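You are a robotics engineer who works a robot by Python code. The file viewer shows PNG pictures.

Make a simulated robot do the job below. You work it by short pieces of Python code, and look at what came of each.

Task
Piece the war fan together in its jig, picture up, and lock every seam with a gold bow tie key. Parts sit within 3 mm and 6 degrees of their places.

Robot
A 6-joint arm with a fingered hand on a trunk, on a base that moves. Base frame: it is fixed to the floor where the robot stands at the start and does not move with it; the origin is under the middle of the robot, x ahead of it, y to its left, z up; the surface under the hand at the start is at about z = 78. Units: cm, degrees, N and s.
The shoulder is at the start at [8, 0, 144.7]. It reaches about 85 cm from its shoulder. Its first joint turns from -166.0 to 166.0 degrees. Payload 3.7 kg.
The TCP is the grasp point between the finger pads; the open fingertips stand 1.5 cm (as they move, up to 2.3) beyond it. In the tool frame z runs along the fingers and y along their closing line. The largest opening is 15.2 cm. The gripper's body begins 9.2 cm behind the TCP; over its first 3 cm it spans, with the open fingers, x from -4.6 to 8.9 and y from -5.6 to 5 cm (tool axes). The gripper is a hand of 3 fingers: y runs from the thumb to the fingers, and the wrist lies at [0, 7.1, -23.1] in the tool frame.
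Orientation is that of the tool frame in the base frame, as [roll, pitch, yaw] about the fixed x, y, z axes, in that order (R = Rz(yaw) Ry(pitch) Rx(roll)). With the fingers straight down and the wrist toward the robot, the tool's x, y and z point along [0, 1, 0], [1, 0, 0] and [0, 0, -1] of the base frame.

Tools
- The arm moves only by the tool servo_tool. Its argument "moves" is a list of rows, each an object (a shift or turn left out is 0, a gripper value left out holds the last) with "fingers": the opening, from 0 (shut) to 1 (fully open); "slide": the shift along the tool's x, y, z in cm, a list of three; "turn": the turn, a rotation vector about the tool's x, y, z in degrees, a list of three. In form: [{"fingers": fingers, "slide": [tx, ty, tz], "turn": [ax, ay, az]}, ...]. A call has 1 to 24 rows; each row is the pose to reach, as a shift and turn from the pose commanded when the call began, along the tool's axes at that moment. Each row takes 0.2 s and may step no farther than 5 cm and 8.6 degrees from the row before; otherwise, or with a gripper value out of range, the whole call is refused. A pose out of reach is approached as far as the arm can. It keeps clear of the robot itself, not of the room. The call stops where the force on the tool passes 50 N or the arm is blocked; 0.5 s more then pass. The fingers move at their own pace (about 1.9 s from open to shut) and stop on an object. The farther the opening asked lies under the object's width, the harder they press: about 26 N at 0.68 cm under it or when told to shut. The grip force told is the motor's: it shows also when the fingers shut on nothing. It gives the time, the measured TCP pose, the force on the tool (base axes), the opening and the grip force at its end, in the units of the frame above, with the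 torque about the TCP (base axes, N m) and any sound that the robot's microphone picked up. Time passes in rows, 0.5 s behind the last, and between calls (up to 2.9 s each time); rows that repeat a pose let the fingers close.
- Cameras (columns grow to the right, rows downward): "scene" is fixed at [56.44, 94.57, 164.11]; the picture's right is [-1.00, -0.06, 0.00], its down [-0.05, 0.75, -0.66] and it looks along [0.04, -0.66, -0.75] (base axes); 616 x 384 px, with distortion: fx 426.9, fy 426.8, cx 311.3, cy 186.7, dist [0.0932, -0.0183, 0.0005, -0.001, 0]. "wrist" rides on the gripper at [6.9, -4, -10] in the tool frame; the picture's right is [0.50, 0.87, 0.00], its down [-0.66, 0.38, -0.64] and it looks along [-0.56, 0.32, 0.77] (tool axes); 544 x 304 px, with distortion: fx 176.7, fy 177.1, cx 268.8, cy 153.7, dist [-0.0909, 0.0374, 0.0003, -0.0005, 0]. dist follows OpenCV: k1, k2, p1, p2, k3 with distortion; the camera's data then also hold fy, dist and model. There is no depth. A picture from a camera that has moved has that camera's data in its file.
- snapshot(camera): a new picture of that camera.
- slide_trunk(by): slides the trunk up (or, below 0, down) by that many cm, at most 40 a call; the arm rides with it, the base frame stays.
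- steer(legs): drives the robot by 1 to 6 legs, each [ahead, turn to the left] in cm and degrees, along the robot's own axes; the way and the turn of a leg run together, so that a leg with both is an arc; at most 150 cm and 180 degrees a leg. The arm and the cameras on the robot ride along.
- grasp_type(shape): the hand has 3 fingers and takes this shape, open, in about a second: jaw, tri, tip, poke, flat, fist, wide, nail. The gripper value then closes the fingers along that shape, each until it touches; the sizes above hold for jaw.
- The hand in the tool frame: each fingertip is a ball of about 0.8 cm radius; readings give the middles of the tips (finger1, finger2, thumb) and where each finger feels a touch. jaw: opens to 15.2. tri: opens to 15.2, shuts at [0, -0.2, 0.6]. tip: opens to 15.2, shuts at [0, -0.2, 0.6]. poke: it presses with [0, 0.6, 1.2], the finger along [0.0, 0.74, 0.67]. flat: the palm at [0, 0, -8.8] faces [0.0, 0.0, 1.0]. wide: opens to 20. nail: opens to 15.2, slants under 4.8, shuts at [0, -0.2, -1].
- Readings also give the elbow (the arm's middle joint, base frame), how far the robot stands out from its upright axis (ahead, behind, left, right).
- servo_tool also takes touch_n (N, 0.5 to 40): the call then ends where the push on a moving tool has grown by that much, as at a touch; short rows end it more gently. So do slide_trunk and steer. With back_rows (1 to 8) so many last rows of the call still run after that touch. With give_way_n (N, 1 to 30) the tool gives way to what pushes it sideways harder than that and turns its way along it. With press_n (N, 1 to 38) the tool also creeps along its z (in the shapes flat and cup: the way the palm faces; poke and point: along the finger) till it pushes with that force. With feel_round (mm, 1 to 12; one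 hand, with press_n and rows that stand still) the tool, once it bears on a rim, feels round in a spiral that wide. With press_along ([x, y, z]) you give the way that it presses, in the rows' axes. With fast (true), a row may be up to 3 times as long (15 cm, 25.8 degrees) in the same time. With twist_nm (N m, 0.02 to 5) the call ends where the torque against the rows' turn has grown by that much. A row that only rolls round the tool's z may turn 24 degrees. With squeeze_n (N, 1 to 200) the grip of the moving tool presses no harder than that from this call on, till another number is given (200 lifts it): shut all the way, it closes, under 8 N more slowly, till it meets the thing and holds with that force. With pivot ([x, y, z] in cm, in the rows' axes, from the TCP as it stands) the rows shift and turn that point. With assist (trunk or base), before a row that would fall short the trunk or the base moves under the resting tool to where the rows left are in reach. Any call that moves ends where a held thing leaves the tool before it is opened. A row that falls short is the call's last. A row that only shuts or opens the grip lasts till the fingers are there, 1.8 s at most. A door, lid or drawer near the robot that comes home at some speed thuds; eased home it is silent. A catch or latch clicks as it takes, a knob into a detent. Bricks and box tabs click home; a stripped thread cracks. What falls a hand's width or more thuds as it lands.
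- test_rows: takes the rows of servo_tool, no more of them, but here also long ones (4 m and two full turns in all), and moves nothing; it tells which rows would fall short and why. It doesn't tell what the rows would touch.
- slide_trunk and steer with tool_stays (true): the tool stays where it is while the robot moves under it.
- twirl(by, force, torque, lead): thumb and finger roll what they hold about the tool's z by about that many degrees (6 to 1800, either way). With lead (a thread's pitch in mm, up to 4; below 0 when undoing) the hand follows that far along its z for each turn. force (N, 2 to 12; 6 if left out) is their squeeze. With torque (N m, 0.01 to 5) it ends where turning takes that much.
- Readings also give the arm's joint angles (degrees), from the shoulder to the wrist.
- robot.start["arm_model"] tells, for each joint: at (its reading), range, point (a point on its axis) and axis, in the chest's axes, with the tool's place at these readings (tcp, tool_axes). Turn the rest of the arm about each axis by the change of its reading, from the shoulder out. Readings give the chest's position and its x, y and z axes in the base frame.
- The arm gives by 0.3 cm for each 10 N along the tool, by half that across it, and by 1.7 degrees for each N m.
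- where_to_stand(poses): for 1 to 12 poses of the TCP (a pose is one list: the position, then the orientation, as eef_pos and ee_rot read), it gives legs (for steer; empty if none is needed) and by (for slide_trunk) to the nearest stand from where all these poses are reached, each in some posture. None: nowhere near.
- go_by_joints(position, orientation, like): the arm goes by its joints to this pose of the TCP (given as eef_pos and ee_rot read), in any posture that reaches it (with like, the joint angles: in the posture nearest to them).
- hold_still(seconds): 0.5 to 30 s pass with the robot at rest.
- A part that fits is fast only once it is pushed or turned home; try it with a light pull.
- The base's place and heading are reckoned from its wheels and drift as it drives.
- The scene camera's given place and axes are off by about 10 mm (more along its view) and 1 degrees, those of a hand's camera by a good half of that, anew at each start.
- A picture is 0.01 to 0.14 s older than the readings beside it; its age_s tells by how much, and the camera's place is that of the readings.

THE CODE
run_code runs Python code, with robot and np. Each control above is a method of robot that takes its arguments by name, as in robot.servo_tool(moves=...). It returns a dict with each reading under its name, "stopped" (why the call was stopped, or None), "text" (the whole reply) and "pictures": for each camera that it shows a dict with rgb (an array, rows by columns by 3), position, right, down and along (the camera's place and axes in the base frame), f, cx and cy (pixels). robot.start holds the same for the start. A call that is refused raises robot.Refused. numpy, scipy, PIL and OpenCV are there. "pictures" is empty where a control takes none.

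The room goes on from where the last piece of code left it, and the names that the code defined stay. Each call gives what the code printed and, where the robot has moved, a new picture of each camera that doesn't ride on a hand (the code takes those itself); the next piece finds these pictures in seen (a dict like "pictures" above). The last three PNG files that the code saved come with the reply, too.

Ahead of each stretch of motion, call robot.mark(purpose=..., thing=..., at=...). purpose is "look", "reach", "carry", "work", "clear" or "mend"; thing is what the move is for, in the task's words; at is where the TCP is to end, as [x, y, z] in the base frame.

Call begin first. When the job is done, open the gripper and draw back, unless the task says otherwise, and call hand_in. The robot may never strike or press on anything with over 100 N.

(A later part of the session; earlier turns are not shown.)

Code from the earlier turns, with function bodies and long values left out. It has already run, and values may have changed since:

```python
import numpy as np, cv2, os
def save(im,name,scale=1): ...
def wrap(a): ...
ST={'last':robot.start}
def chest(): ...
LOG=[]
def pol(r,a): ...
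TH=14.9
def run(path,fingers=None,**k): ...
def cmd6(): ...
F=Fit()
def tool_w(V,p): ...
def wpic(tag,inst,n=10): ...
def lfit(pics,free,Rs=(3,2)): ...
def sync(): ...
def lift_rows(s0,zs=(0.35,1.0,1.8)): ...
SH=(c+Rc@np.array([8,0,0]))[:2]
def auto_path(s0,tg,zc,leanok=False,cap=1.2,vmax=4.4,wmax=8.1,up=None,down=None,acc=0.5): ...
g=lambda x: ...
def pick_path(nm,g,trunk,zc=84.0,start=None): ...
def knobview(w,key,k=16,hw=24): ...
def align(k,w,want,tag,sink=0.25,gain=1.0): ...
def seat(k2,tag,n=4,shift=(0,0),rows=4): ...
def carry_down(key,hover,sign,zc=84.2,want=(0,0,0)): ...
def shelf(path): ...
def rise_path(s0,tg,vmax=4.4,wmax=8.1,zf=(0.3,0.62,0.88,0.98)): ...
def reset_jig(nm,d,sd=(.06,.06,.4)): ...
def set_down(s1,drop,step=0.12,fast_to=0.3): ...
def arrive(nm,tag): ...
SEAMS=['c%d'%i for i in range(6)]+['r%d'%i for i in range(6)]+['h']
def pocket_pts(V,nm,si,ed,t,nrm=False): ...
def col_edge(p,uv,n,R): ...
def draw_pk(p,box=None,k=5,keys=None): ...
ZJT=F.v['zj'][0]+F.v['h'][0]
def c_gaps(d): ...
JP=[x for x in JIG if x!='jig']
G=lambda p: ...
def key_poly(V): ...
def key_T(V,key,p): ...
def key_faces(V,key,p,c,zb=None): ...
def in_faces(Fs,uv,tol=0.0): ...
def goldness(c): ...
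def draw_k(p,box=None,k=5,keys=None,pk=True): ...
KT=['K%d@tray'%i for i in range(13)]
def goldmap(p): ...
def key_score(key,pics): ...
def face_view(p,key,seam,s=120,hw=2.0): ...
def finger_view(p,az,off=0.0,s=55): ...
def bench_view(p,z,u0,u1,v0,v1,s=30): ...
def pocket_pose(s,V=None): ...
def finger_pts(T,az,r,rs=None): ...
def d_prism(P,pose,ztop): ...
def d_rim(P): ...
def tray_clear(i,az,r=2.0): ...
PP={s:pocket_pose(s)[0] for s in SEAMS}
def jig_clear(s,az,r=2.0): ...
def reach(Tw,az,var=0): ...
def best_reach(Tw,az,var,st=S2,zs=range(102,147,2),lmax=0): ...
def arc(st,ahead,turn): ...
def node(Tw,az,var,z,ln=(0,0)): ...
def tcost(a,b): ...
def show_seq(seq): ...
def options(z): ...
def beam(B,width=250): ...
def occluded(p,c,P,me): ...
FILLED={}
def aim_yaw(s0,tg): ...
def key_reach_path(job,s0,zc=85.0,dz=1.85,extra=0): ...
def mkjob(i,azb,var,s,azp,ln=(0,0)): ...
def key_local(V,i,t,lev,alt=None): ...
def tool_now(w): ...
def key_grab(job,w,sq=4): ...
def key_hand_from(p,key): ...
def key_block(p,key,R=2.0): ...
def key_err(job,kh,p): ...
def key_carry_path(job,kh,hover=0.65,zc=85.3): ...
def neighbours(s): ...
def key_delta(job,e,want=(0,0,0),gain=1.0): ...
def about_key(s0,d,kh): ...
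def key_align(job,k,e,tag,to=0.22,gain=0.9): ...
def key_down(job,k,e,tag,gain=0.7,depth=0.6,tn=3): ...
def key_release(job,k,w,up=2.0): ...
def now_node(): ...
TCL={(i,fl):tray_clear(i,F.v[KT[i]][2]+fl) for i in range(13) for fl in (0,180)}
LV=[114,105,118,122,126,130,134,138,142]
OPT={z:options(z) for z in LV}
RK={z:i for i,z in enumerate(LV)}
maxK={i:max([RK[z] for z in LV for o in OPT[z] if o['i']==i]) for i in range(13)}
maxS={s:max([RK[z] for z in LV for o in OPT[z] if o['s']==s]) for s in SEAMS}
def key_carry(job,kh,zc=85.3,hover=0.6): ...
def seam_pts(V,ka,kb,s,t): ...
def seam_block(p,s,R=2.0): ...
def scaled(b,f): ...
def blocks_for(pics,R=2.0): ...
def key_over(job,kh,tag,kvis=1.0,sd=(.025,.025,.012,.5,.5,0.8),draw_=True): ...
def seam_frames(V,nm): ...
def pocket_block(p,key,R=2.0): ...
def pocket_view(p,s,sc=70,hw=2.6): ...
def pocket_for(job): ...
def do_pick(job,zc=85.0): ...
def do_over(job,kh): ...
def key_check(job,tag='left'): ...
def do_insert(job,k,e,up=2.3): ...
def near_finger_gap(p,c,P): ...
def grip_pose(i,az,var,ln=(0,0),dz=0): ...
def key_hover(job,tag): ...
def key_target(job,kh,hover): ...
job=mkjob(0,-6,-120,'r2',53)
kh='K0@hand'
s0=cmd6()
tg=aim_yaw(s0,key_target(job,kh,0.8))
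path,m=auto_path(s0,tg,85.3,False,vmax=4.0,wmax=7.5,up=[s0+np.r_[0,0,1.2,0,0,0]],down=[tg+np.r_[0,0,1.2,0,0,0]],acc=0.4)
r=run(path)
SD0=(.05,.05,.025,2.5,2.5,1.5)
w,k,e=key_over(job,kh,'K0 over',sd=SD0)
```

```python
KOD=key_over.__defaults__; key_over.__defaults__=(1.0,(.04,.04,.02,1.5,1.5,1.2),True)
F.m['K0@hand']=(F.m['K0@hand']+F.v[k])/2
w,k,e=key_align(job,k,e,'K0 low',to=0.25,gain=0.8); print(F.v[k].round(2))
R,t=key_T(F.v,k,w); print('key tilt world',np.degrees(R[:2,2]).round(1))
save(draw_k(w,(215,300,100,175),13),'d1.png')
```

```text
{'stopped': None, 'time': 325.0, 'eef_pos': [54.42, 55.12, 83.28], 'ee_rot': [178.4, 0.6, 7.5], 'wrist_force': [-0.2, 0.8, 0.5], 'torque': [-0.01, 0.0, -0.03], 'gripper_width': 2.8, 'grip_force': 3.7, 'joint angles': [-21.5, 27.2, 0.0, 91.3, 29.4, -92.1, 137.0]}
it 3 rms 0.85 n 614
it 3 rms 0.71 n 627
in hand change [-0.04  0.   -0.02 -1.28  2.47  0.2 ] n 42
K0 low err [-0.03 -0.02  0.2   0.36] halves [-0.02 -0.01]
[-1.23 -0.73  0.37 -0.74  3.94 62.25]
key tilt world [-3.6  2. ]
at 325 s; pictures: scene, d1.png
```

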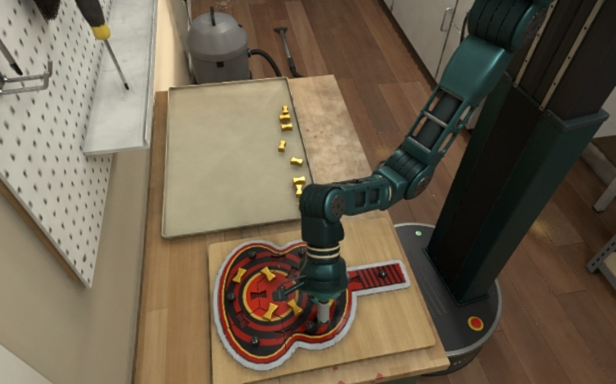

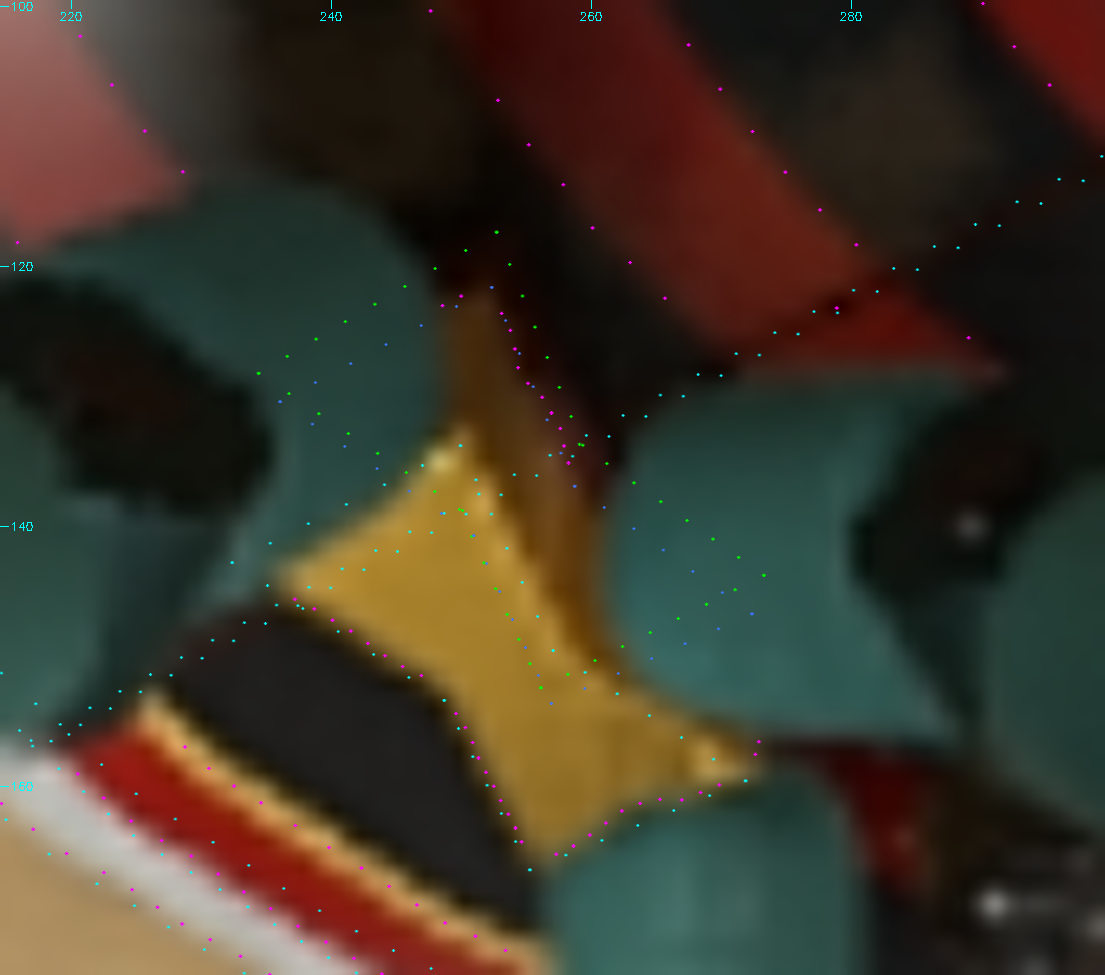

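```python
F.m['K0@hand']=(F.m['K0@hand']+2*F.v[k])/3
w,k,e=key_down(job,k,e,'K0 down',gain=0.6,depth=0.45,tn=4); print(F.v[k].round(2)); print('tips over the fan %.2f'%(tool_w(F.v,w)[0][2]-1.58-ZJT)); print(ST['last']['fingertips'])
save(draw_k(w,(215,300,100,175),13),'d1.png')
```

```text
{'stopped': None, 'time': 326.9, 'eef_pos': [54.51, 55.1, 82.44], 'ee_rot': [178.4, 0.6, 7.5], 'wrist_force': [-0.5, -0.6, 0.3], 'torque': [-0.05, 0.01, 0.04], 'gripper_width': 2.8, 'grip_force': 3.9, 'joint angles': [-21.5, 26.8, 0.0, 89.9, 29.4, -90.6, 136.1]}
[None, [-1.91, 0.72, 0.6], [-0.3, -2.12, 0.71]]
it 3 rms 0.81 n 569
it 2 rms 0.71 n 580
in hand change [-0.03 -0.01 -0.01  0.35 -0.48  0.56] n 30
K0 down err [ 0.02  0.    0.77 -0.53] halves [-0.01 -0.02]
[-1.25 -0.74  0.37  0.04  2.63 62.74]
tips over the fan -0.09
[[0.15, 0.05, 0.32], [-2.12, 1.2, 0.54], [0.01, -2.7, 0.48]]
at 327 s; pictures: scene, d1.png
```

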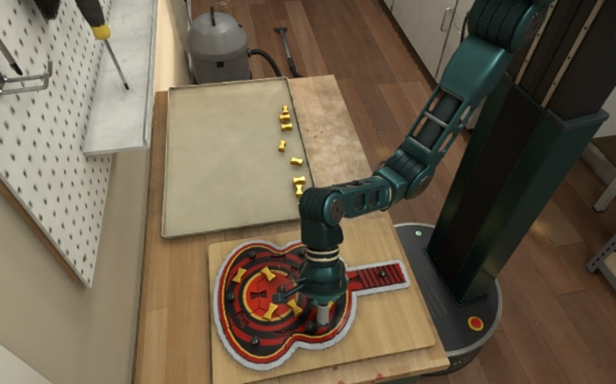

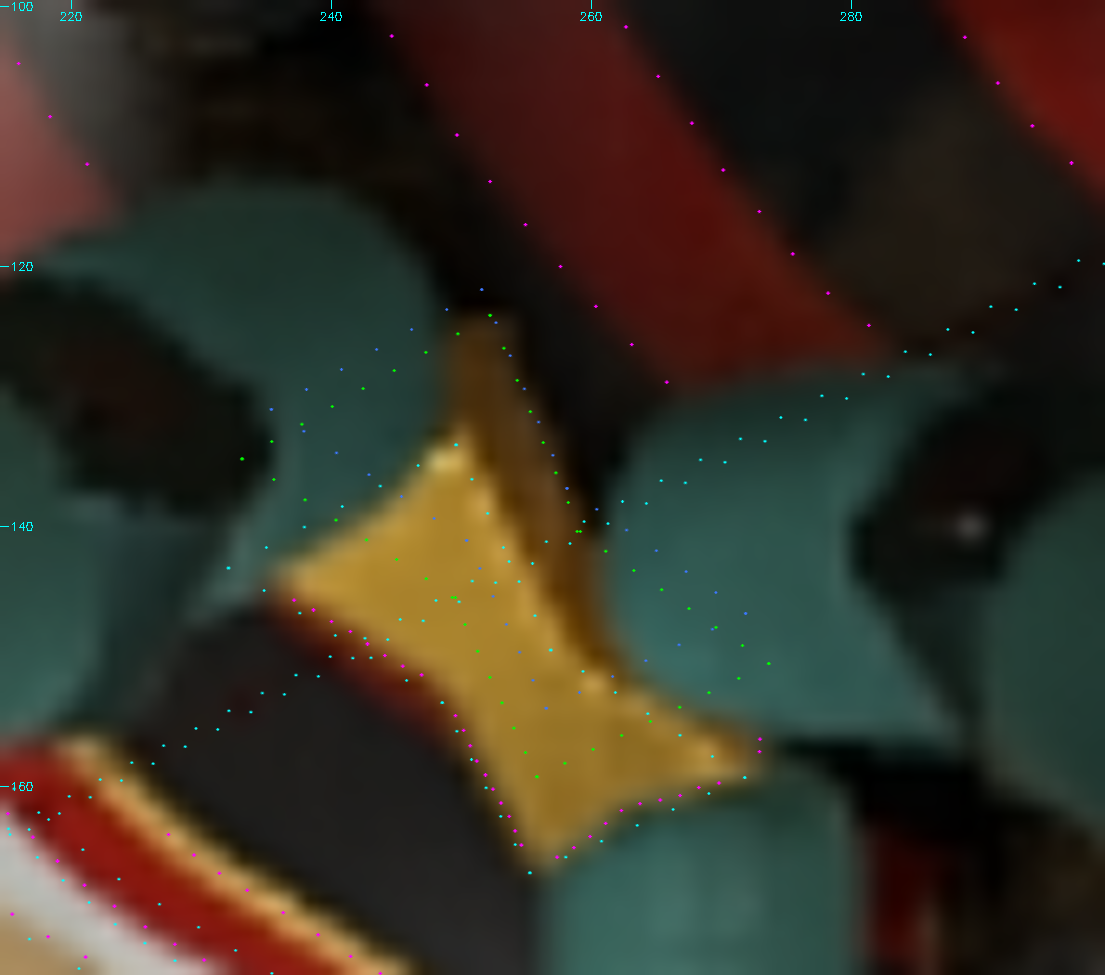

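```python
key_over.__defaults__=KOD
t,Rt=tool_w(F.v,w)
for nm,d in zip(('f1','f2','th'),(30,150,270)):
    for rr in (2.4,3.1):
        p=t+Rt@np.r_[pol(rr,d),0.6]; print(nm,rr,round(min(np.linalg.norm(p-np.r_[F.v[x][:2],ZJT+0.5]) for x in JP)-0.85-0.83,2),{j:round(float(d_prism(p[None],PP[j],ZJT+0.9).min()-0.85),2) for j in FILLED if d_prism(p[None],PP[j],ZJT+0.9).min()<2})
```

```text
f1 2.4 3.79 {}
f1 3.1 4.11 {}
f2 2.4 1.57 {}
f2 3.1 1.24 {}
th 2.4 1.43 {}
th 3.1 1.04 {}
at 327 s; pictures: none, as the robot has not moved
```

```python
KOPEN=0.27
w=key_release(job,k,w,up=2.4)
KOPEN=0.16
print(FILLED)
DK=frozenset({12,11,10,6,0}); DS=frozenset(FILLED)
TC={}; st0=now_node()
B=beam([(0,DK,DS,st0,126,[])],700)
for b in B[:3]: print(round(b[0],1)); show_seq(b[5])
```

```text
{'stopped': None, 'time': 329.4, 'eef_pos': [54.42, 55.19, 84.87], 'ee_rot': [178.4, 0.5, 7.5], 'wrist_force': [-0.2, -0.1, 0.4], 'torque': [0.01, 0.01, -0.03], 'gripper_width': 4.13, 'grip_force': 0.0, 'joint angles': [-21.4, 28.2, 0.0, 93.1, 29.5, -94.5, 138.3]}
[]
it 2 rms 0.67 n 696
key vs pocket [-0.  0.] -0.6 foot depth 0.81 +- 0.06
{'c5': 'K12@jig', 'r5': 'K11@jig', 'c2': 'K10@jig', 'c1': 'K6@jig', 'r2': 'K0@jig'}
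21.3
z126 K7  az  179 var    0 j7 -101 m3.5 (reach dy  158) -> r0  az  -64 j7 -137 m1.5 dy  115 knob 0.68
z126 K5  az   71 var  120 j7 -107 m3.0 (reach dy -103) -> c0  az  179 j7 -151 m6.3 dy  107 knob 0.53
z126 K9  az   83 var  120 j7 -126 m6.6 (reach dy  -96) -> r4  az  174 j7 -155 m4.8 dy   91 knob 0.90
z126 K8  az -179 var    0 j7 -101 m5.4 (reach dy -114) -> r1  az    0 j7  152 m6.1 dy -180 knob 0.46
z142 K1  az -179 var -120 j7   52 m2.4 (reach dy   61) -> h   az -179 j7   85 m7.2 dy    0 knob 0.31
z142 K4  az  149 var    0 j7  -43 m1.6 (reach dy   88) -> c3  az   -4 j7  142 m6.4 dy -153 knob 0.39
z142 K2  az  -99 var  120 j7   80 m6.7 (reach dy   24) -> c4  az -125 j7  135 m5.0 dy  -26 knob 0.04
z142 K3  az -179 var -120 j7   40 m1.5 (reach dy   66) -> r3  az  119 j7  133 m9.0 dy  -61 knob 0.64
21.4
z126 K7  az  179 var    0 j7 -101 m3.5 (reach dy  158) -> r0  az  -64 j7 -137 m1.5 dy  115 knob 0.68
z126 K5  az   71 var  120 j7 -107 m3.0 (reach dy -103) -> c0  az  179 j7 -151 m6.3 dy  107 knob 0.53
z126 K9  az   83 var  120 j7 -126 m6.6 (reach dy  -96) -> r4  az  174 j7 -155 m4.8 dy   91 knob 0.90
z126 K8  az -179 var    0 j7 -101 m5.4 (reach dy -114) -> r1  az    0 j7  152 m6.1 dy -180 knob 0.46
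z142 K1  az -179 var -120 j7   52 m2.4 (reach dy   61) -> h   az -179 j7   85 m7.2 dy    0 knob 0.31
z142 K2  az  -99 var  120 j7   80 m6.7 (reach dy  -40) -> r3  az  -60 j7   78 m5.1 dy   38 knob 0.62
z142 K4  az  149 var    0 j7  -43 m1.6 (reach dy   90) -> c3  az   -4 j7  142 m6.4 dy -153 knob 0.39
z142 K3  az -179 var  120 j7  159 m3.8 (reach dy  -55) -> c4  az -125 j7  135 m5.0 dy   53 knob 0.04
21.4
z126 K7  az  179 var    0 j7 -101 m3.5 (reach dy  158) -> r0  az  -64 j7 -137 m1.5 dy  115 knob 0.68
z126 K5  az   71 var  120 j7 -107 m3.0 (reach dy -103) -> c0  az  179 j7 -151 m6.3 dy  107 knob 0.53
z126 K9  az   83 var  120 j7 -126 m6.6 (reach dy  -96) -> r4  az  174 j7 -155 m4.8 dy   91 knob 0.90
z126 K8  az -179 var    0 j7 -101 m5.4 (reach dy -114) -> r1  az    0 j7  152 m6.1 dy -180 knob 0.46
z142 K1  az -179 var -120 j7   52 m2.4 (reach dy   61) -> r3  az  119 j7  133 m9.0 dy  -61 knob 0.64
z142 K2  az  -99 var  120 j7   80 m6.7 (reach dy   21) -> c4  az -125 j7  135 m5.0 dy  -26 knob 0.04
z142 K3  az -179 var -120 j7   40 m1.5 (reach dy   66) -> h   az -179 j7   85 m7.2 dy    0 knob 0.31
z142 K4  az  149 var    0 j7  -43 m1.6 (reach dy   88) -> c3  az   -4 j7  142 m6.4 dy -153 knob 0.39
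at 329 s; pictures: scene, d3.png
```

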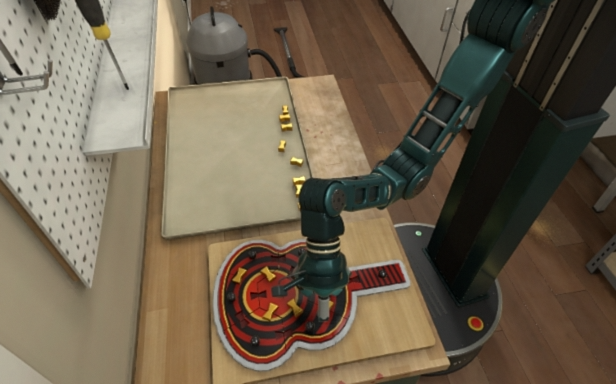

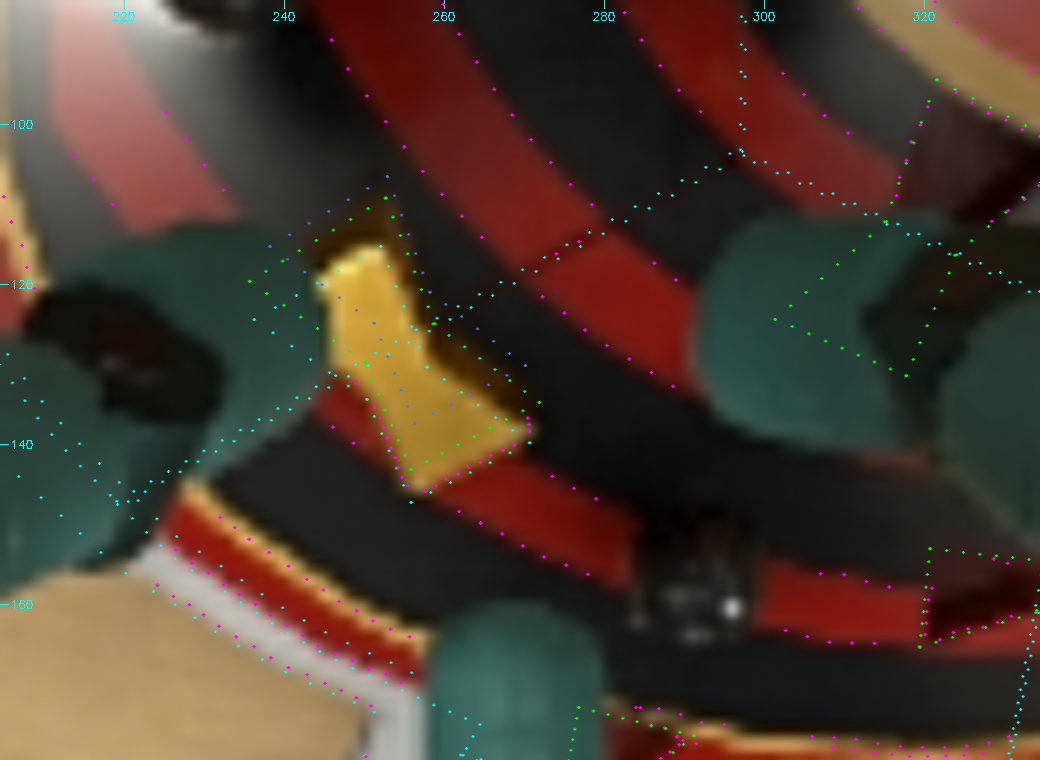

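```python
print({k_:round(v,2) for k_,v in JC.items()})
print({s:round(wrap(PP[s][2]-TH)) for s in SEAMS})
OPT0={z:list(OPT[z]) for z in OPT}
for z in OPT: OPT[z]=[o for o in OPT0[z] if JC[o['s'],o['f2']]>0.2]
TC={}; B=beam([(0,DK,DS,st0,126,[])],1200)
for b in B[:3]: print(round(b[0],1)); show_seq(b[5])
for i in (1,2,3,4,5,7,8,9):
    for fl in (0,180): print(i,round(wrap(F.v[KT[i]][2]+fl-TH)),round(TCL[i,fl][0],2),TCL[i,fl][1])
```

```text
{('r0', 180): np.float64(0.68), ('r5', 0): np.float64(0.37), ('r1', 180): np.float64(0.75), ('r0', 0): np.float64(0.32), ('c1', 0): np.float64(0.27), ('c5', 180): np.float64(0.99), ('r5', 180): np.float64(0.7), ('c0', 180): np.float64(0.53), ('c1', 180): np.float64(1.31), ('c0', 0): np.float64(0.14), ('c2', 180): np.float64(0.24), ('r1', 0): np.float64(0.46), ('c3', 180): np.float64(0.39), ('c5', 0): np.float64(0.16), ('r3', 180): np.float64(0.62), ('r4', 0): np.float64(0.59), ('c2', 0): np.float64(0.02), ('c4', 180): np.float64(0.54), ('r2', 180): np.float64(0.68), ('r3', 0): np.float64(0.64), ('c3', 0): np.float64(0.29), ('c4', 0): np.float64(0.04), ('r2', 0): np.float64(0.61), ('r4', 180): np.float64(0.9), ('h', 0): np.float64(1.53), ('h', 180): np.float64(0.31)}
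{'c0': 0, 'c1': 55, 'c2': 117, 'c3': 176, 'c4': -126, 'c5': -60, 'r0': 116, 'r1': -1, 'r2': -127, 'r3': 119, 'r4': -5, 'r5': -121, 'h': 1}
22.2
z126 K5  az   71 var -120 j7  136 m4.2 (reach dy  -69) -> c3  az  175 j7   99 m1.6 dy  103 knob 0.29
z126 K7  az  179 var    0 j7 -101 m3.5 (reach dy  124) -> r0  az  -64 j7 -137 m1.5 dy  115 knob 0.68
z126 K9  az   83 var  120 j7 -126 m6.6 (reach dy  -92) -> c0  az  179 j7 -151 m6.3 dy   96 knob 0.53
z126 K8  az -179 var    0 j7 -101 m5.4 (reach dy -119) -> r1  az    0 j7  152 m6.1 dy -180 knob 0.46
z142 K1  az -179 var -120 j7   52 m2.4 (reach dy   61) -> h   az -179 j7   85 m7.2 dy    0 knob 0.31
z142 K2  az  -99 var  120 j7   80 m6.7 (reach dy  -40) -> r3  az  -60 j7   78 m5.1 dy   38 knob 0.62
z142 K3  az -179 var -120 j7   40 m1.5 (reach dy    1) -> c4  az   54 j7 -135 m6.1 dy  233 knob 0.54
z142 K4  az  149 var  120 j7 -168 m1.1 (reach dy  -24) -> r4  az  174 j7 -142 m4.8 dy   25 knob 0.90
22.5
z126 K7  az  179 var    0 j7 -101 m3.5 (reach dy  158) -> r0  az  -64 j7 -137 m1.5 dy  115 knob 0.68
z126 K5  az   71 var  120 j7 -107 m3.0 (reach dy -103) -> c0  az  179 j7 -151 m6.3 dy  107 knob 0.53
z126 K9  az   83 var  120 j7 -126 m6.6 (reach dy  -96) -> r4  az  174 j7 -155 m4.8 dy   91 knob 0.90
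z126 K8  az -179 var    0 j7 -101 m5.4 (reach dy -114) -> r1  az    0 j7  152 m6.1 dy -180 knob 0.46
z142 K1  az -179 var -120 j7   52 m2.4 (reach dy   61) -> h   az -179 j7   85 m7.2 dy    0 knob 0.31
z142 K2  az  -99 var  120 j7   80 m6.7 (reach dy  -40) -> r3  az  -60 j7   78 m5.1 dy   38 knob 0.62
z142 K3  az -179 var -120 j7   40 m1.5 (reach dy    1) -> c4  az   54 j7 -135 m6.1 dy  233 knob 0.54
z142 K4  az  149 var  120 j7 -168 m1.1 (reach dy  -24) -> c3  az  175 j7 -129 m4.9 dy   26 knob 0.29
23.7
z126 K7  az  179 var    0 j7 -101 m3.5 (reach dy  158) -> r0  az  -64 j7 -137 m1.5 dy  115 knob 0.68
z126 K5  az   71 var  120 j7 -107 m3.0 (reach dy -103) -> c0  az  179 j7 -151 m6.3 dy  107 knob 0.53
z126 K9  az   83 var  120 j7 -126 m6.6 (reach dy  -96) -> r4  az  174 j7 -155 m4.8 dy   91 knob 0.90
z126 K8  az -179 var    0 j7 -101 m5.4 (reach dy -114) -> r1  az    0 j7  152 m6.1 dy -180 knob 0.46
z142 K1  az -179 var -120 j7   52 m2.4 (reach dy   61) -> h   az -179 j7   85 m7.2 dy    0 knob 0.31
z142 K4  az  149 var    0 j7  -43 m1.6 (reach dy   88) -> c3  az   -4 j7  142 m6.4 dy -153 knob 0.39
z142 K2  az  -99 var  120 j7   80 m6.7 (reach dy   24) -> r3  az  -60 j7   78 m5.1 dy   38 knob 0.62
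z142 K3  az -179 var -120 j7   40 m1.5 (reach dy    1) -> c4  az   54 j7 -135 m6.1 dy  233 knob 0.54
1 1 -0.22 {}
1 -179 0.53 {}
2 81 1.22 {3: np.float64(-0.81)}
2 -99 1.07 {1: np.float64(0.07)}
3 0 -0.24 {2: np.float64(-0.74)}
3 -180 2.31 {2: np.float64(-0.7)}
4 -30 -0.38 {}
4 150 0.79 {}
5 71 2.96 {6: np.float64(-0.85)}
5 -109 2.48 {}
7 -1 -0.24 {}
7 179 2.31 {}
8 1 -0.25 {9: np.float64(-0.71)}
8 -179 2.3 {9: np.float64(-0.76)}
9 84 0.13 {10: np.float64(-0.3)}
9 -96 0.09 {8: np.float64(-0.85)}
at 329 s; pictures: none, as the robot has not moved
```

```python
job=mkjob(5,71,-120,'c3',175); print(jig_clear('c3',job['azp']))
w,kh=do_pick(job)
```

```text
(np.float64(0.2669219372788235), {})
shape [0. 0. 0. 0. 0. 0. 0. 0. 0.] worst margin 4.29
n 15 reach margin 14.0 j6 min -95.2 j7 138..139 (max abs 141) elbow z 95.6 j2max 28 j4 94..100
{'stopped': None, 'time': 332.8, 'eef_pos': [69.51, 5.76, 82.39], 'ee_rot': [-179.9, 0.3, -62.8], 'wrist_force': [-0.7, -1.3, 0.1], 'torque': [-0.01, 0.01, 0.01], 'gripper_width': 2.47, 'grip_force': 0.1, 'joint angles': [46.4, 22.2, 0.0, 97.3, 29.3, -90.8, 139.1]}
it 2 rms 0.64 n 236
K5@tray [70.82  5.69 85.81] +- [0.02 0.03 0.49]
w104 [-0.03  0.08 -0.02  0.12  0.06  0.05] +- [0.03 0.03 0.02 0.07 0.1  0.09]
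shift [ 0.05 -0.17 -1.88 -0.38  0.    0.  ]
n 6 reach margin 14.5 j6 min -90.7 j7 139..137 (max abs 139) elbow z 95.3 j2max 22 j4 95..97
{'stopped': None, 'time': 334.2, 'eef_pos': [69.38, 5.51, 80.59], 'ee_rot': [-179.9, 0.2, -63.2], 'wrist_force': [-0.1, 0.3, 0.8], 'torque': [-0.02, -0.03, -0.01], 'gripper_width': 2.47, 'grip_force': 0.0, 'joint angles': [46.5, 21.1, 0.0, 94.9, 29.1, -87.5, 137.6]}
{'stopped': None, 'time': 335.6, 'eef_pos': [69.38, 5.51, 80.58], 'ee_rot': [-179.9, 0.2, -63.2], 'wrist_force': [0.0, 0.0, -0.3], 'torque': [0.02, 0.04, -0.03], 'gripper_width': 1.15, 'grip_force': 3.2, 'joint angles': [46.5, 21.1, 0.0, 94.9, 29.1, -87.5, 137.6]}
[[1.2, 0.71, 0.54], [-1.27, 0.78, 0.67], [-0.02, -1.21, 0.61]] [[0.54, 0.35, 0.48], [-0.73, 0.29, 0.52], [-0.23, -0.62, 0.63]]
it 1 rms 0.57 n 222
K5@tray2 [70.66  5.59 83.67] +- [0.01 0.02 0.53]
w105 [0.   0.12 0.02 0.06 0.07 0.06] +- [0.01 0.01 0.01 0.05 0.09 0.04]
in hand [ -0.74  -0.28   0.38  -0.08   0.33 147.92]
at 336 s; pictures: scene, d1.png, d2.png
```

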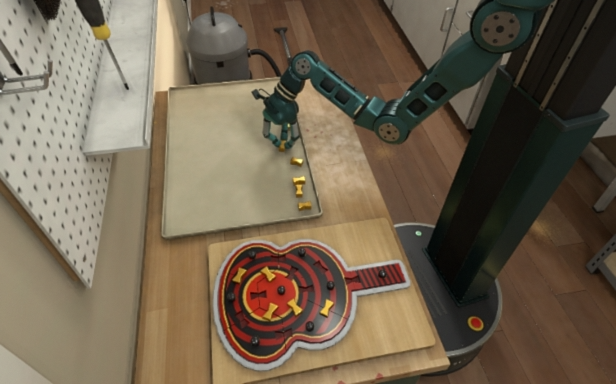

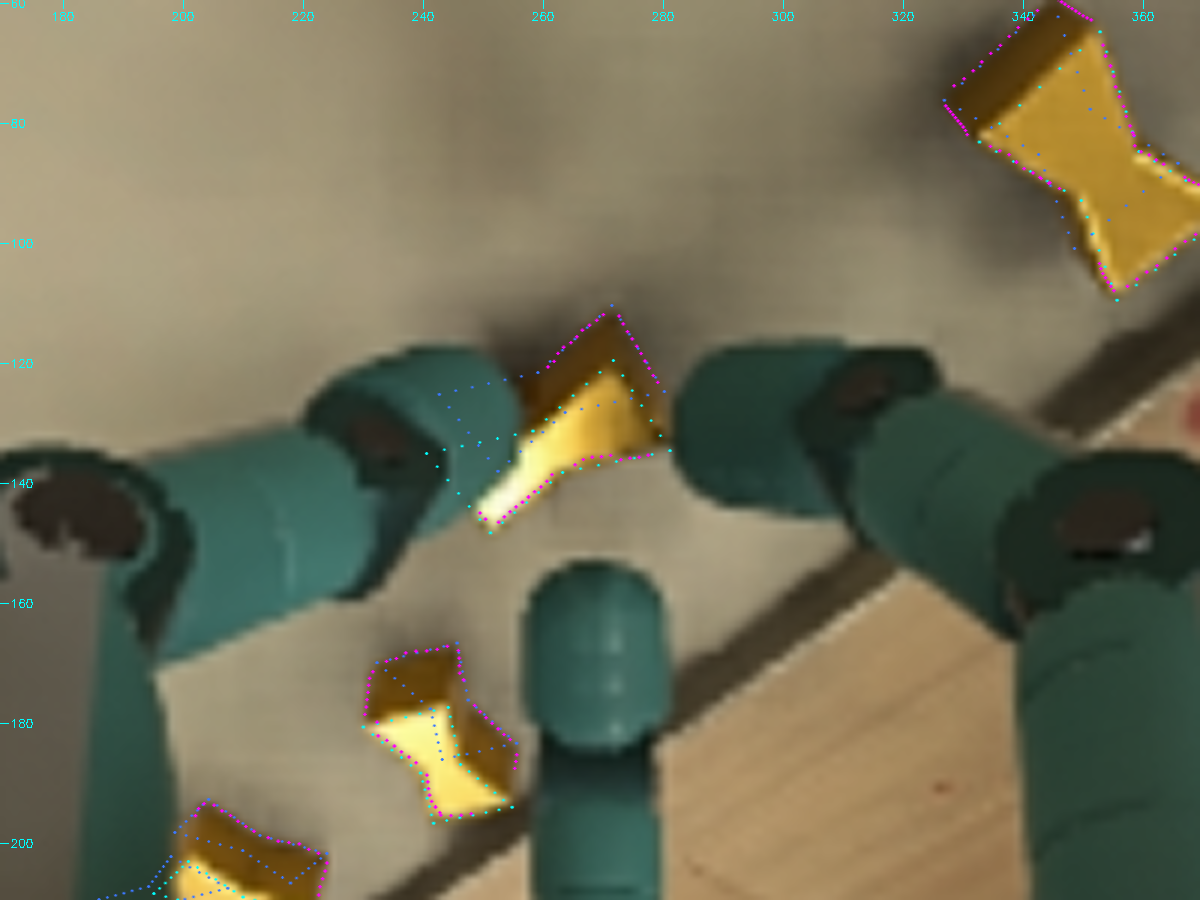

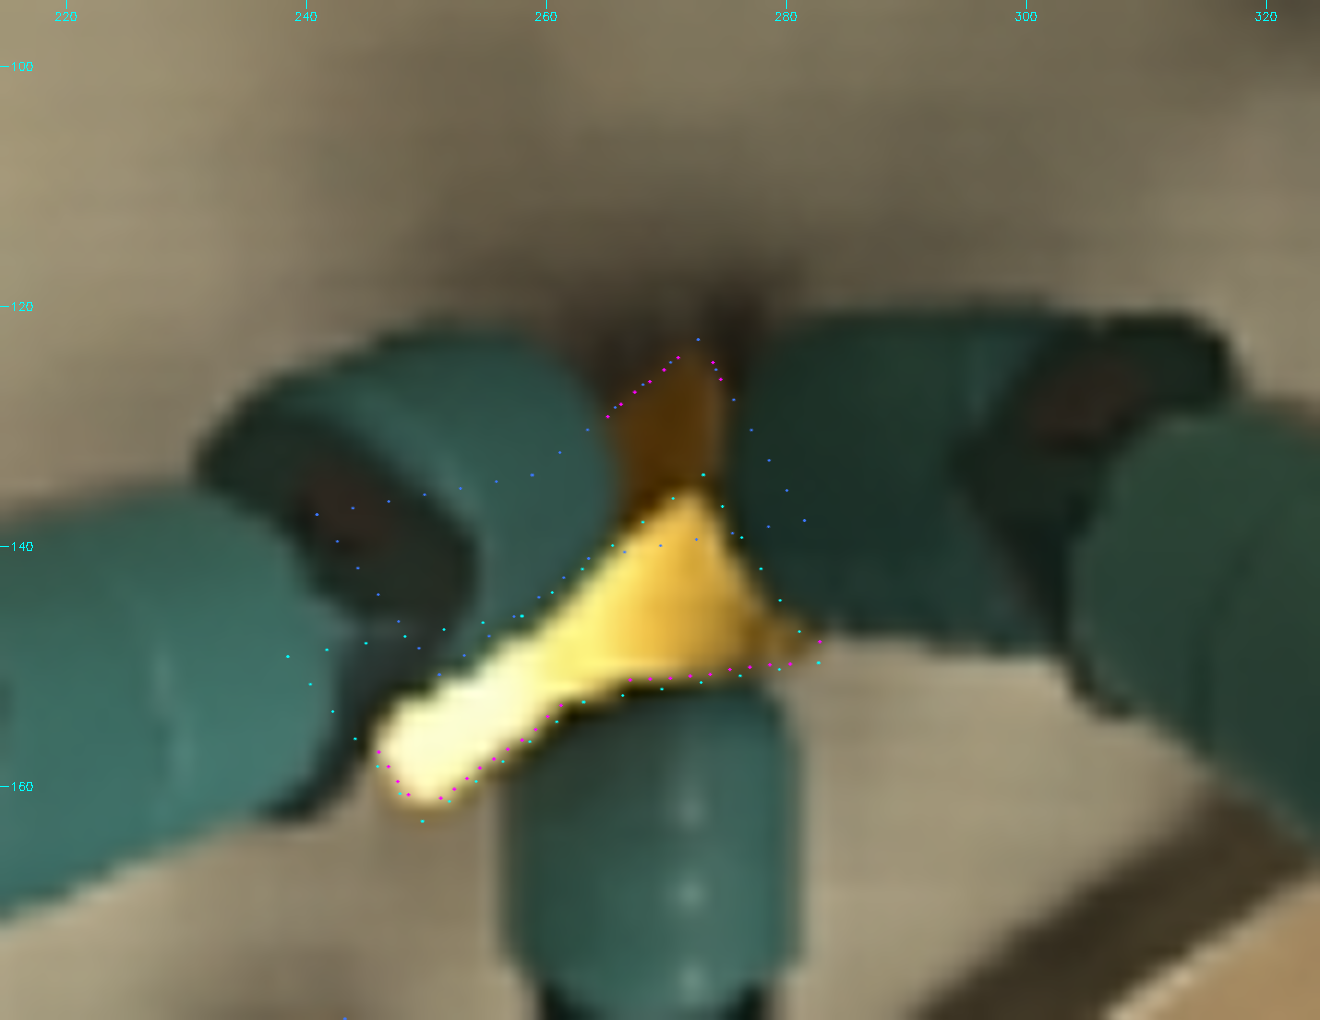

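```python
w,k,e=do_over(job,kh)
```

```text
shape [0. 0. 0. 0. 0. 0. 0. 0. 0.] worst margin 0.82
n 16 reach margin 8.6 j6 min -112.5 j7 140..100 (max abs 140) elbow z 95.7 j2max 36 j4 76..99
{'stopped': None, 'time': 339.7, 'eef_pos': [58.68, 51.93, 83.7], 'ee_rot': [-179.6, 0.4, 44.6], 'wrist_force': [0.7, -0.3, -0.3], 'torque': [-0.02, -0.01, 0.01], 'gripper_width': 1.15, 'grip_force': 3.6, 'joint angles': [-12.7, 35.8, 0.0, 75.8, 43.5, -111.1, 99.5]}
it 3 rms 0.78 n 706
it 1 rms 0.7 n 722
in hand change [-0.03  0.   -0.01  0.02 -0.19  0.45] n 33
K5 over err [0.05 0.16 0.28 0.68] halves [-0.02  0.03]
{'stopped': None, 'time': 340.8, 'eef_pos': [58.7, 52.08, 83.14], 'ee_rot': [-179.7, 0.4, 44.4], 'wrist_force': [0.0, -1.0, -0.6], 'torque': [0.01, 0.01, 0.0], 'gripper_width': 1.12, 'grip_force': 3.7, 'joint angles': [-12.9, 35.8, 0.0, 74.9, 43.3, -110.3, 99.0]}
it 3 rms 0.8 n 704
it 2 rms 0.72 n 703
in hand change [-0.03 -0.02 -0.01  0.08 -0.15  0.18] n 33
K5 low err [ 0.06 -0.03 -0.16  0.25] halves [-0.01  0.05]
at 341 s; pictures: scene, d1.png
```

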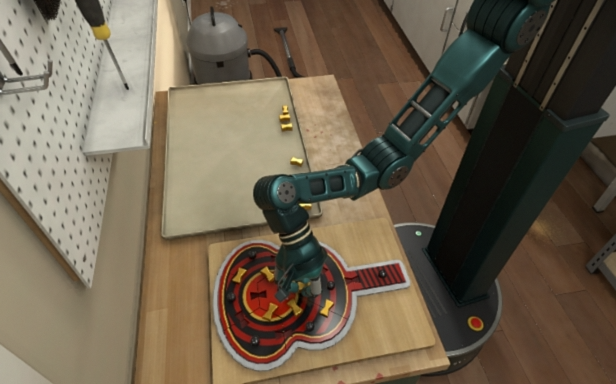

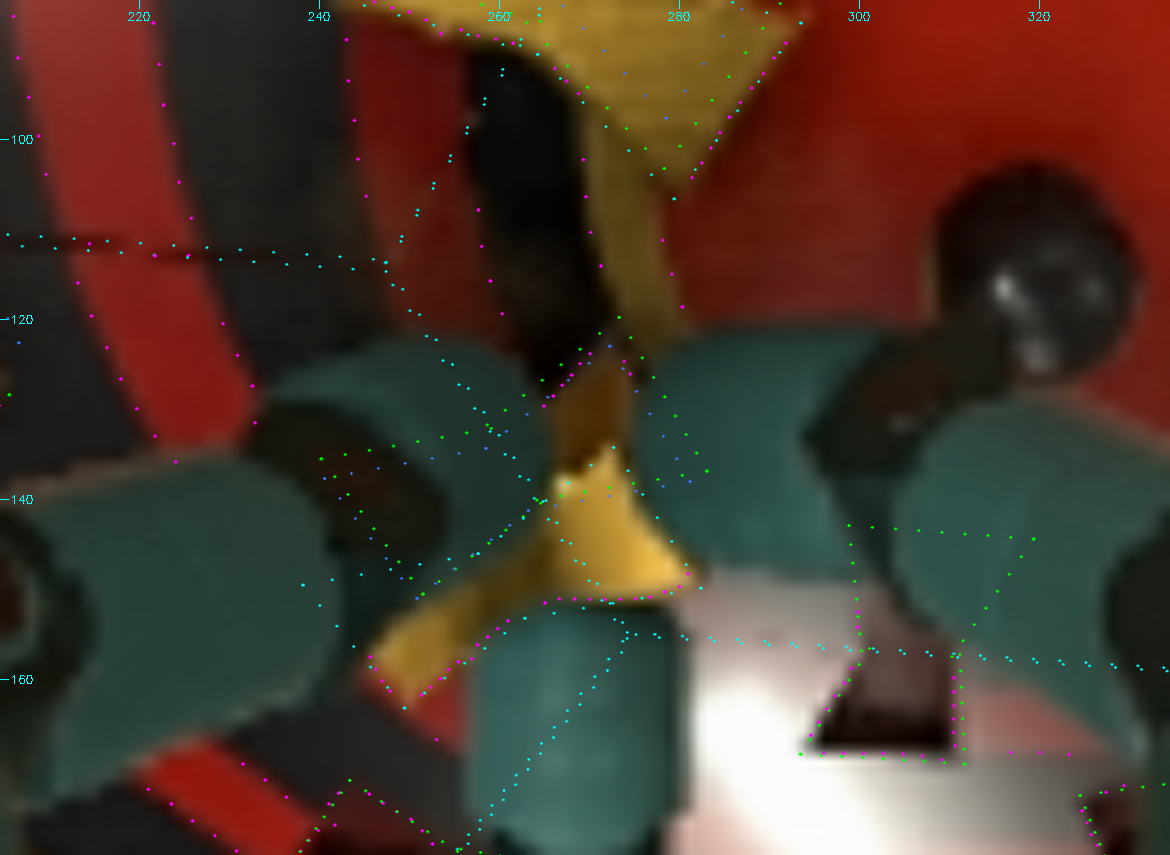

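```python
w,k,e,ok=do_insert(job,k,e); print(ok)
```

```text
{'stopped': None, 'time': 342.5, 'eef_pos': [58.7, 52.11, 82.49], 'ee_rot': [-179.7, 0.4, 44.4], 'wrist_force': [-0.3, 0.1, -0.3], 'torque': [0.02, -0.02, -0.02], 'gripper_width': 1.04, 'grip_force': 3.6, 'joint angles': [-12.9, 35.6, 0.0, 73.7, 42.9, -109.3, 98.0]}
[[0.65, 0.38, 0.6], [-0.79, 0.25, 0.58], [-0.17, -0.55, 0.65]]
it 3 rms 0.84 n 638
it 1 rms 0.71 n 676
in hand change [ 0.    0.01 -0.   -0.11  0.05 -0.08] n 24
K5 down err [ 0.   -0.   -0.43 -0.46] halves [0.04 0.06]
tips over the fan -0.02
{'stopped': None, 'time': 344.9, 'eef_pos': [58.73, 52.06, 84.75], 'ee_rot': [-179.5, 0.3, 44.4], 'wrist_force': [0.0, 0.4, 0.6], 'torque': [0.03, -0.03, -0.01], 'gripper_width': 2.33, 'grip_force': 0.1, 'joint angles': [-12.9, 36.6, 0.0, 76.9, 44.0, -112.3, 101.1]}
[]
it 2 rms 0.68 n 755
key vs pocket [-0.01  0.01] 0.5 foot depth 0.70 +- 0.06
True
at 345 s; pictures: scene, d1.png, d3.png
```

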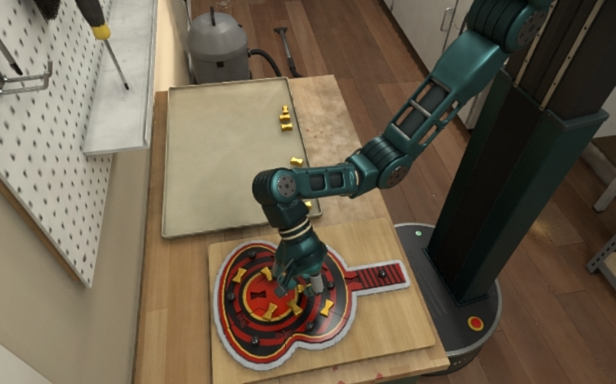

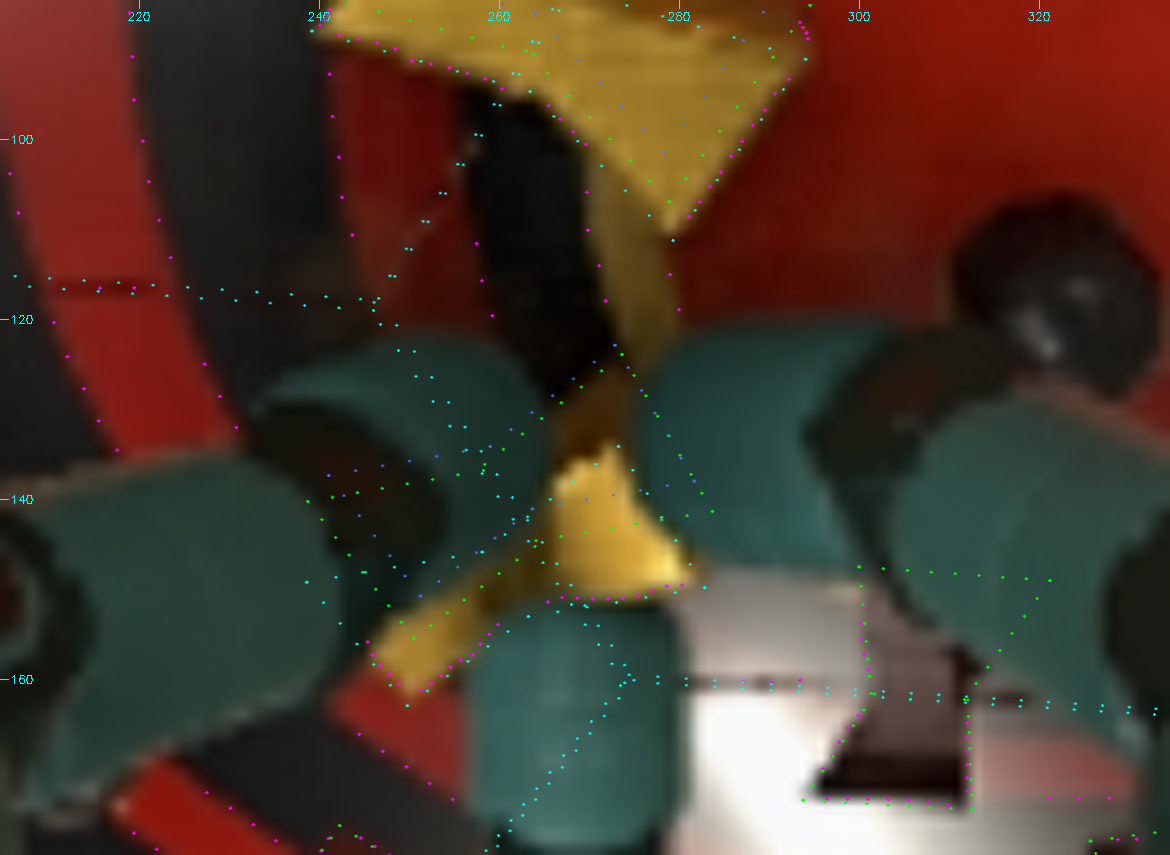

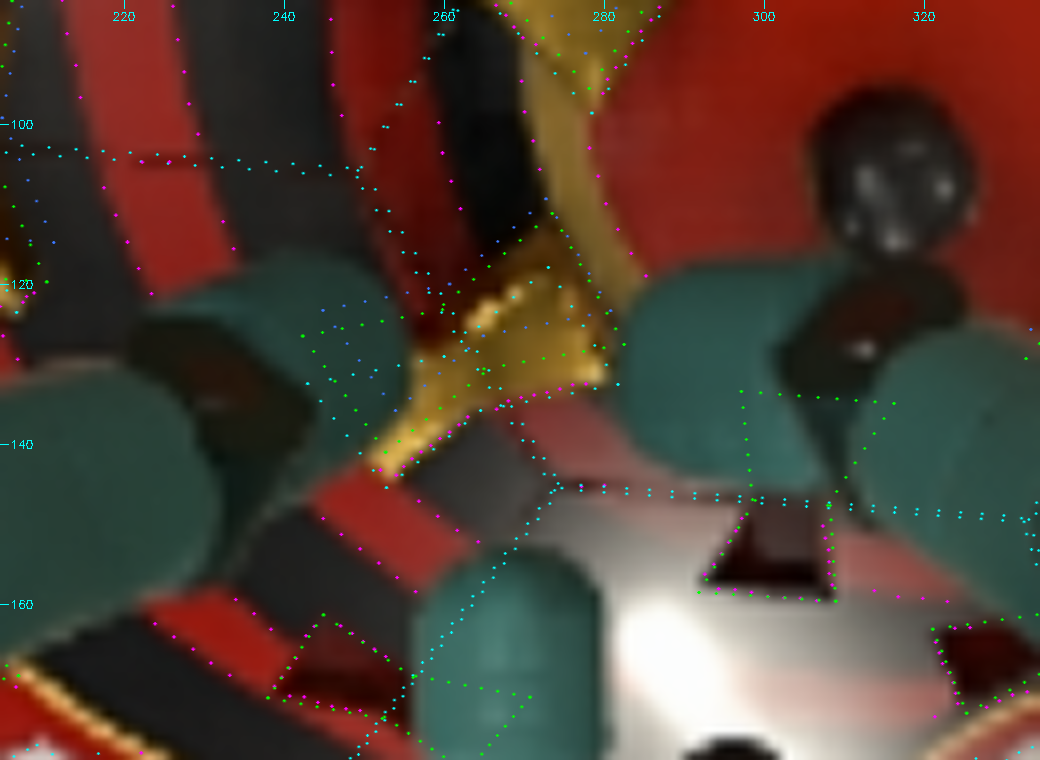

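```python
job=mkjob(7,179,0,'r0',-64); print(jig_clear('r0',job['azp']), pocket_pose('r0'))
w,kh=do_pick(job)
path,m=key_carry_path(job,kh,0.75,85.3); print(m,shelf(path))
```

```text
(np.float64(0.6810053273440994), {}) (array([ 72.46832648,  58.43090292, 130.64954422]), array([ 0.05722746, -0.13431312]))
shape [ 3.   5.8  3.4  4.7 -0.  -0.  -0.  -0.  -3.6] worst margin -1.88
n 22 reach margin -0.7 j6 min -120.6 j7 99..-104 (max abs 104) elbow z 99.6 j2max 67 j4 14..77
Traceback (most recent call last):
  File "code174", line 2, in <module>
    w,kh=do_pick(job)
         ~~~~~~~^^^^^
  File "code153", line 6, in do_pick
    path,m=auto_path(s0,tg,zc,False,vmax=4.4,wmax=8.2,down=[tg+np.r_[0,0,1.0,0,0,0]]); assert m>0.4,m
                                                                                              ^^^^^
AssertionError: -1.8812282647229968
at 345 s; pictures: scene
```

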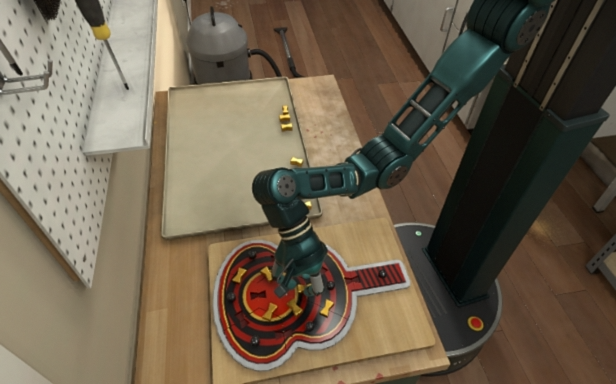

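```python
for z in OPT:
  for o in OPT[z]:
    if o['s']=='r0' and o['i'] in (1,2,3,4,7,8,9): print(z,o['i'],round(wrap(F.v[KT[o['i']]][2]+o['fl']-TH)),o['var'],round(o['a']['j7']),round(o['a']['m'],1),'->',round(wrap(PP['r0'][2]+o['f2']-TH)),round(o['b']['j7']),round(o['b']['m'],1),round(o['dy']),set(o['need']))
sync(); s0=cmd6(); tg=aim_yaw(s0,grip_pose(job['i'],job['az'],job['var'],job['ln'],2.0))
path,m=auto_path(s0,tg,85.0,True,vmax=4.4,wmax=8.2,down=[tg+np.r_[0,0,1.0,0,0,0]]); print(path.round(1))
```

```text
114 9 84 -120 119 2.2 -> 116 150 4.8 32 {10}
118 8 -180 0 -111 1.9 -> -64 -144 3.8 116 {9}
118 9 84 -120 115 3.7 -> 116 148 4.1 32 {10}
122 7 -180 0 -106 1.7 -> -64 -141 2.8 115 set()
122 8 -180 0 -107 3.5 -> -64 -141 2.8 116 {9}
122 9 84 -120 110 5.4 -> 116 145 3.1 32 {10}
126 2 81 -120 151 2.8 -> 116 141 1.8 35 {3}
126 2 -99 0 -147 2.8 -> -64 -137 1.5 35 {1}
126 7 -180 0 -101 3.5 -> -64 -137 1.5 115 set()
126 8 -180 0 -102 5.4 -> -64 -137 1.5 116 {9}
126 9 84 -120 105 4.7 -> 116 141 1.8 32 {10}
126 9 -96 -120 -68 1.4 -> 116 141 1.8 -148 {8}
shape [  4.    7.8  11.8   9.7 -15.2 -11.2 -28.2 -26.3  -2.9] worst margin 0.27
n 24 reach margin 0.3 j6 min -112.5 j7 100..-104 (max abs 105) elbow z 99.6 j2max 63 j4 24..77
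[[ 60.   51.9  84.8  44.6  -3.1  -0.3]
 [ 62.6  51.2  84.8  45.   -9.4  -0.3]
 [ 66.4  49.6  84.8  46.2 -15.1  -0.3]
 [ 69.9  47.2  84.9  47.9 -14.4  -0.3]
 [ 73.   44.2  84.9  50.4 -12.9  -0.3]
 [ 75.7  40.9  85.   53.4 -11.6  -0.2]
 [ 78.   37.4  85.   57.3 -11.3  -0.2]
 [ 80.2  33.7  85.   62.8 -13.9  -0.2]
 [ 82.1  29.9  85.   69.3 -18.   -0.2]
 [ 83.7  26.5  85.   76.  -22.2  -0.2]
 [ 84.8  23.1  85.   83.  -25.8  -0.1]
 [ 85.5  19.7  85.   90.6 -28.1  -0.1]
 [ 85.4  16.3  85.   98.6 -28.2  -0.1]
 [ 85.1  13.1  84.9 106.5 -28.   -0.1]
 [ 84.5  10.1  84.8 114.4 -27.8  -0.1]
 [ 83.8   7.4  84.7 122.4 -27.4  -0.1]
 [ 82.9   4.9  84.6 130.3 -27.   -0.1]
 [ 81.8   2.9  84.4 138.2 -26.3  -0. ]
 [ 79.9   1.6  84.3 145.5 -23.4  -0. ]
 [ 77.6   0.7  84.2 151.5 -18.2  -0. ]
 [ 75.1  -0.1  84.2 156.9 -12.4  -0. ]
 [ 72.5  -0.8  84.  161.8  -6.2  -0. ]
 [ 70.5  -1.3  83.7 165.6  -1.   -0. ]
 [ 70.1  -1.4  82.5 166.3   0.    0. ]]
at 345 s; pictures: scene
```

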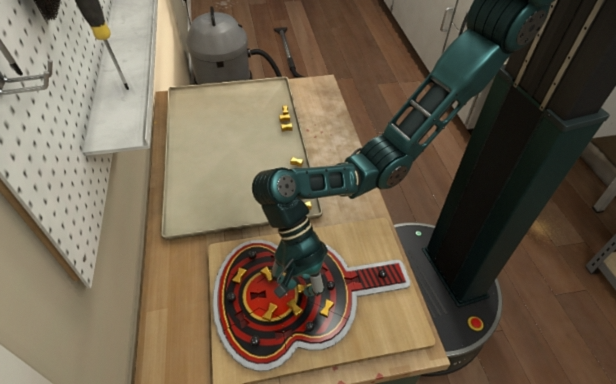

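```python
print(LV, RK, maxK, maxS); print(SH, chest())
```

```text
[114, 105, 118, 122, 126, 130, 134, 138, 142] {114: 0, 105: 1, 118: 2, 122: 3, 126: 4, 130: 5, 134: 6, 138: 7, 142: 8} {0: 7, 1: 8, 2: 8, 3: 8, 4: 8, 5: 8, 6: 8, 7: 8, 8: 7, 9: 8, 10: 5, 11: 1, 12: 6} {'c0': 7, 'c1': 7, 'c2': 8, 'c3': 8, 'c4': 8, 'c5': 8, 'r0': 4, 'r1': 6, 'r2': 8, 'r3': 8, 'r4': 8, 'r5': 6, 'h': 8}
[25.4536 17.3604] (array([ 18.2 ,  14.18, 125.87]), array([[ 0.9092, -0.4163,  0.    ],
       [ 0.4163,  0.9092,  0.0001],
       [-0.0001, -0.0001,  1.    ]]))
at 345 s; pictures: none, as the robot has not moved
```

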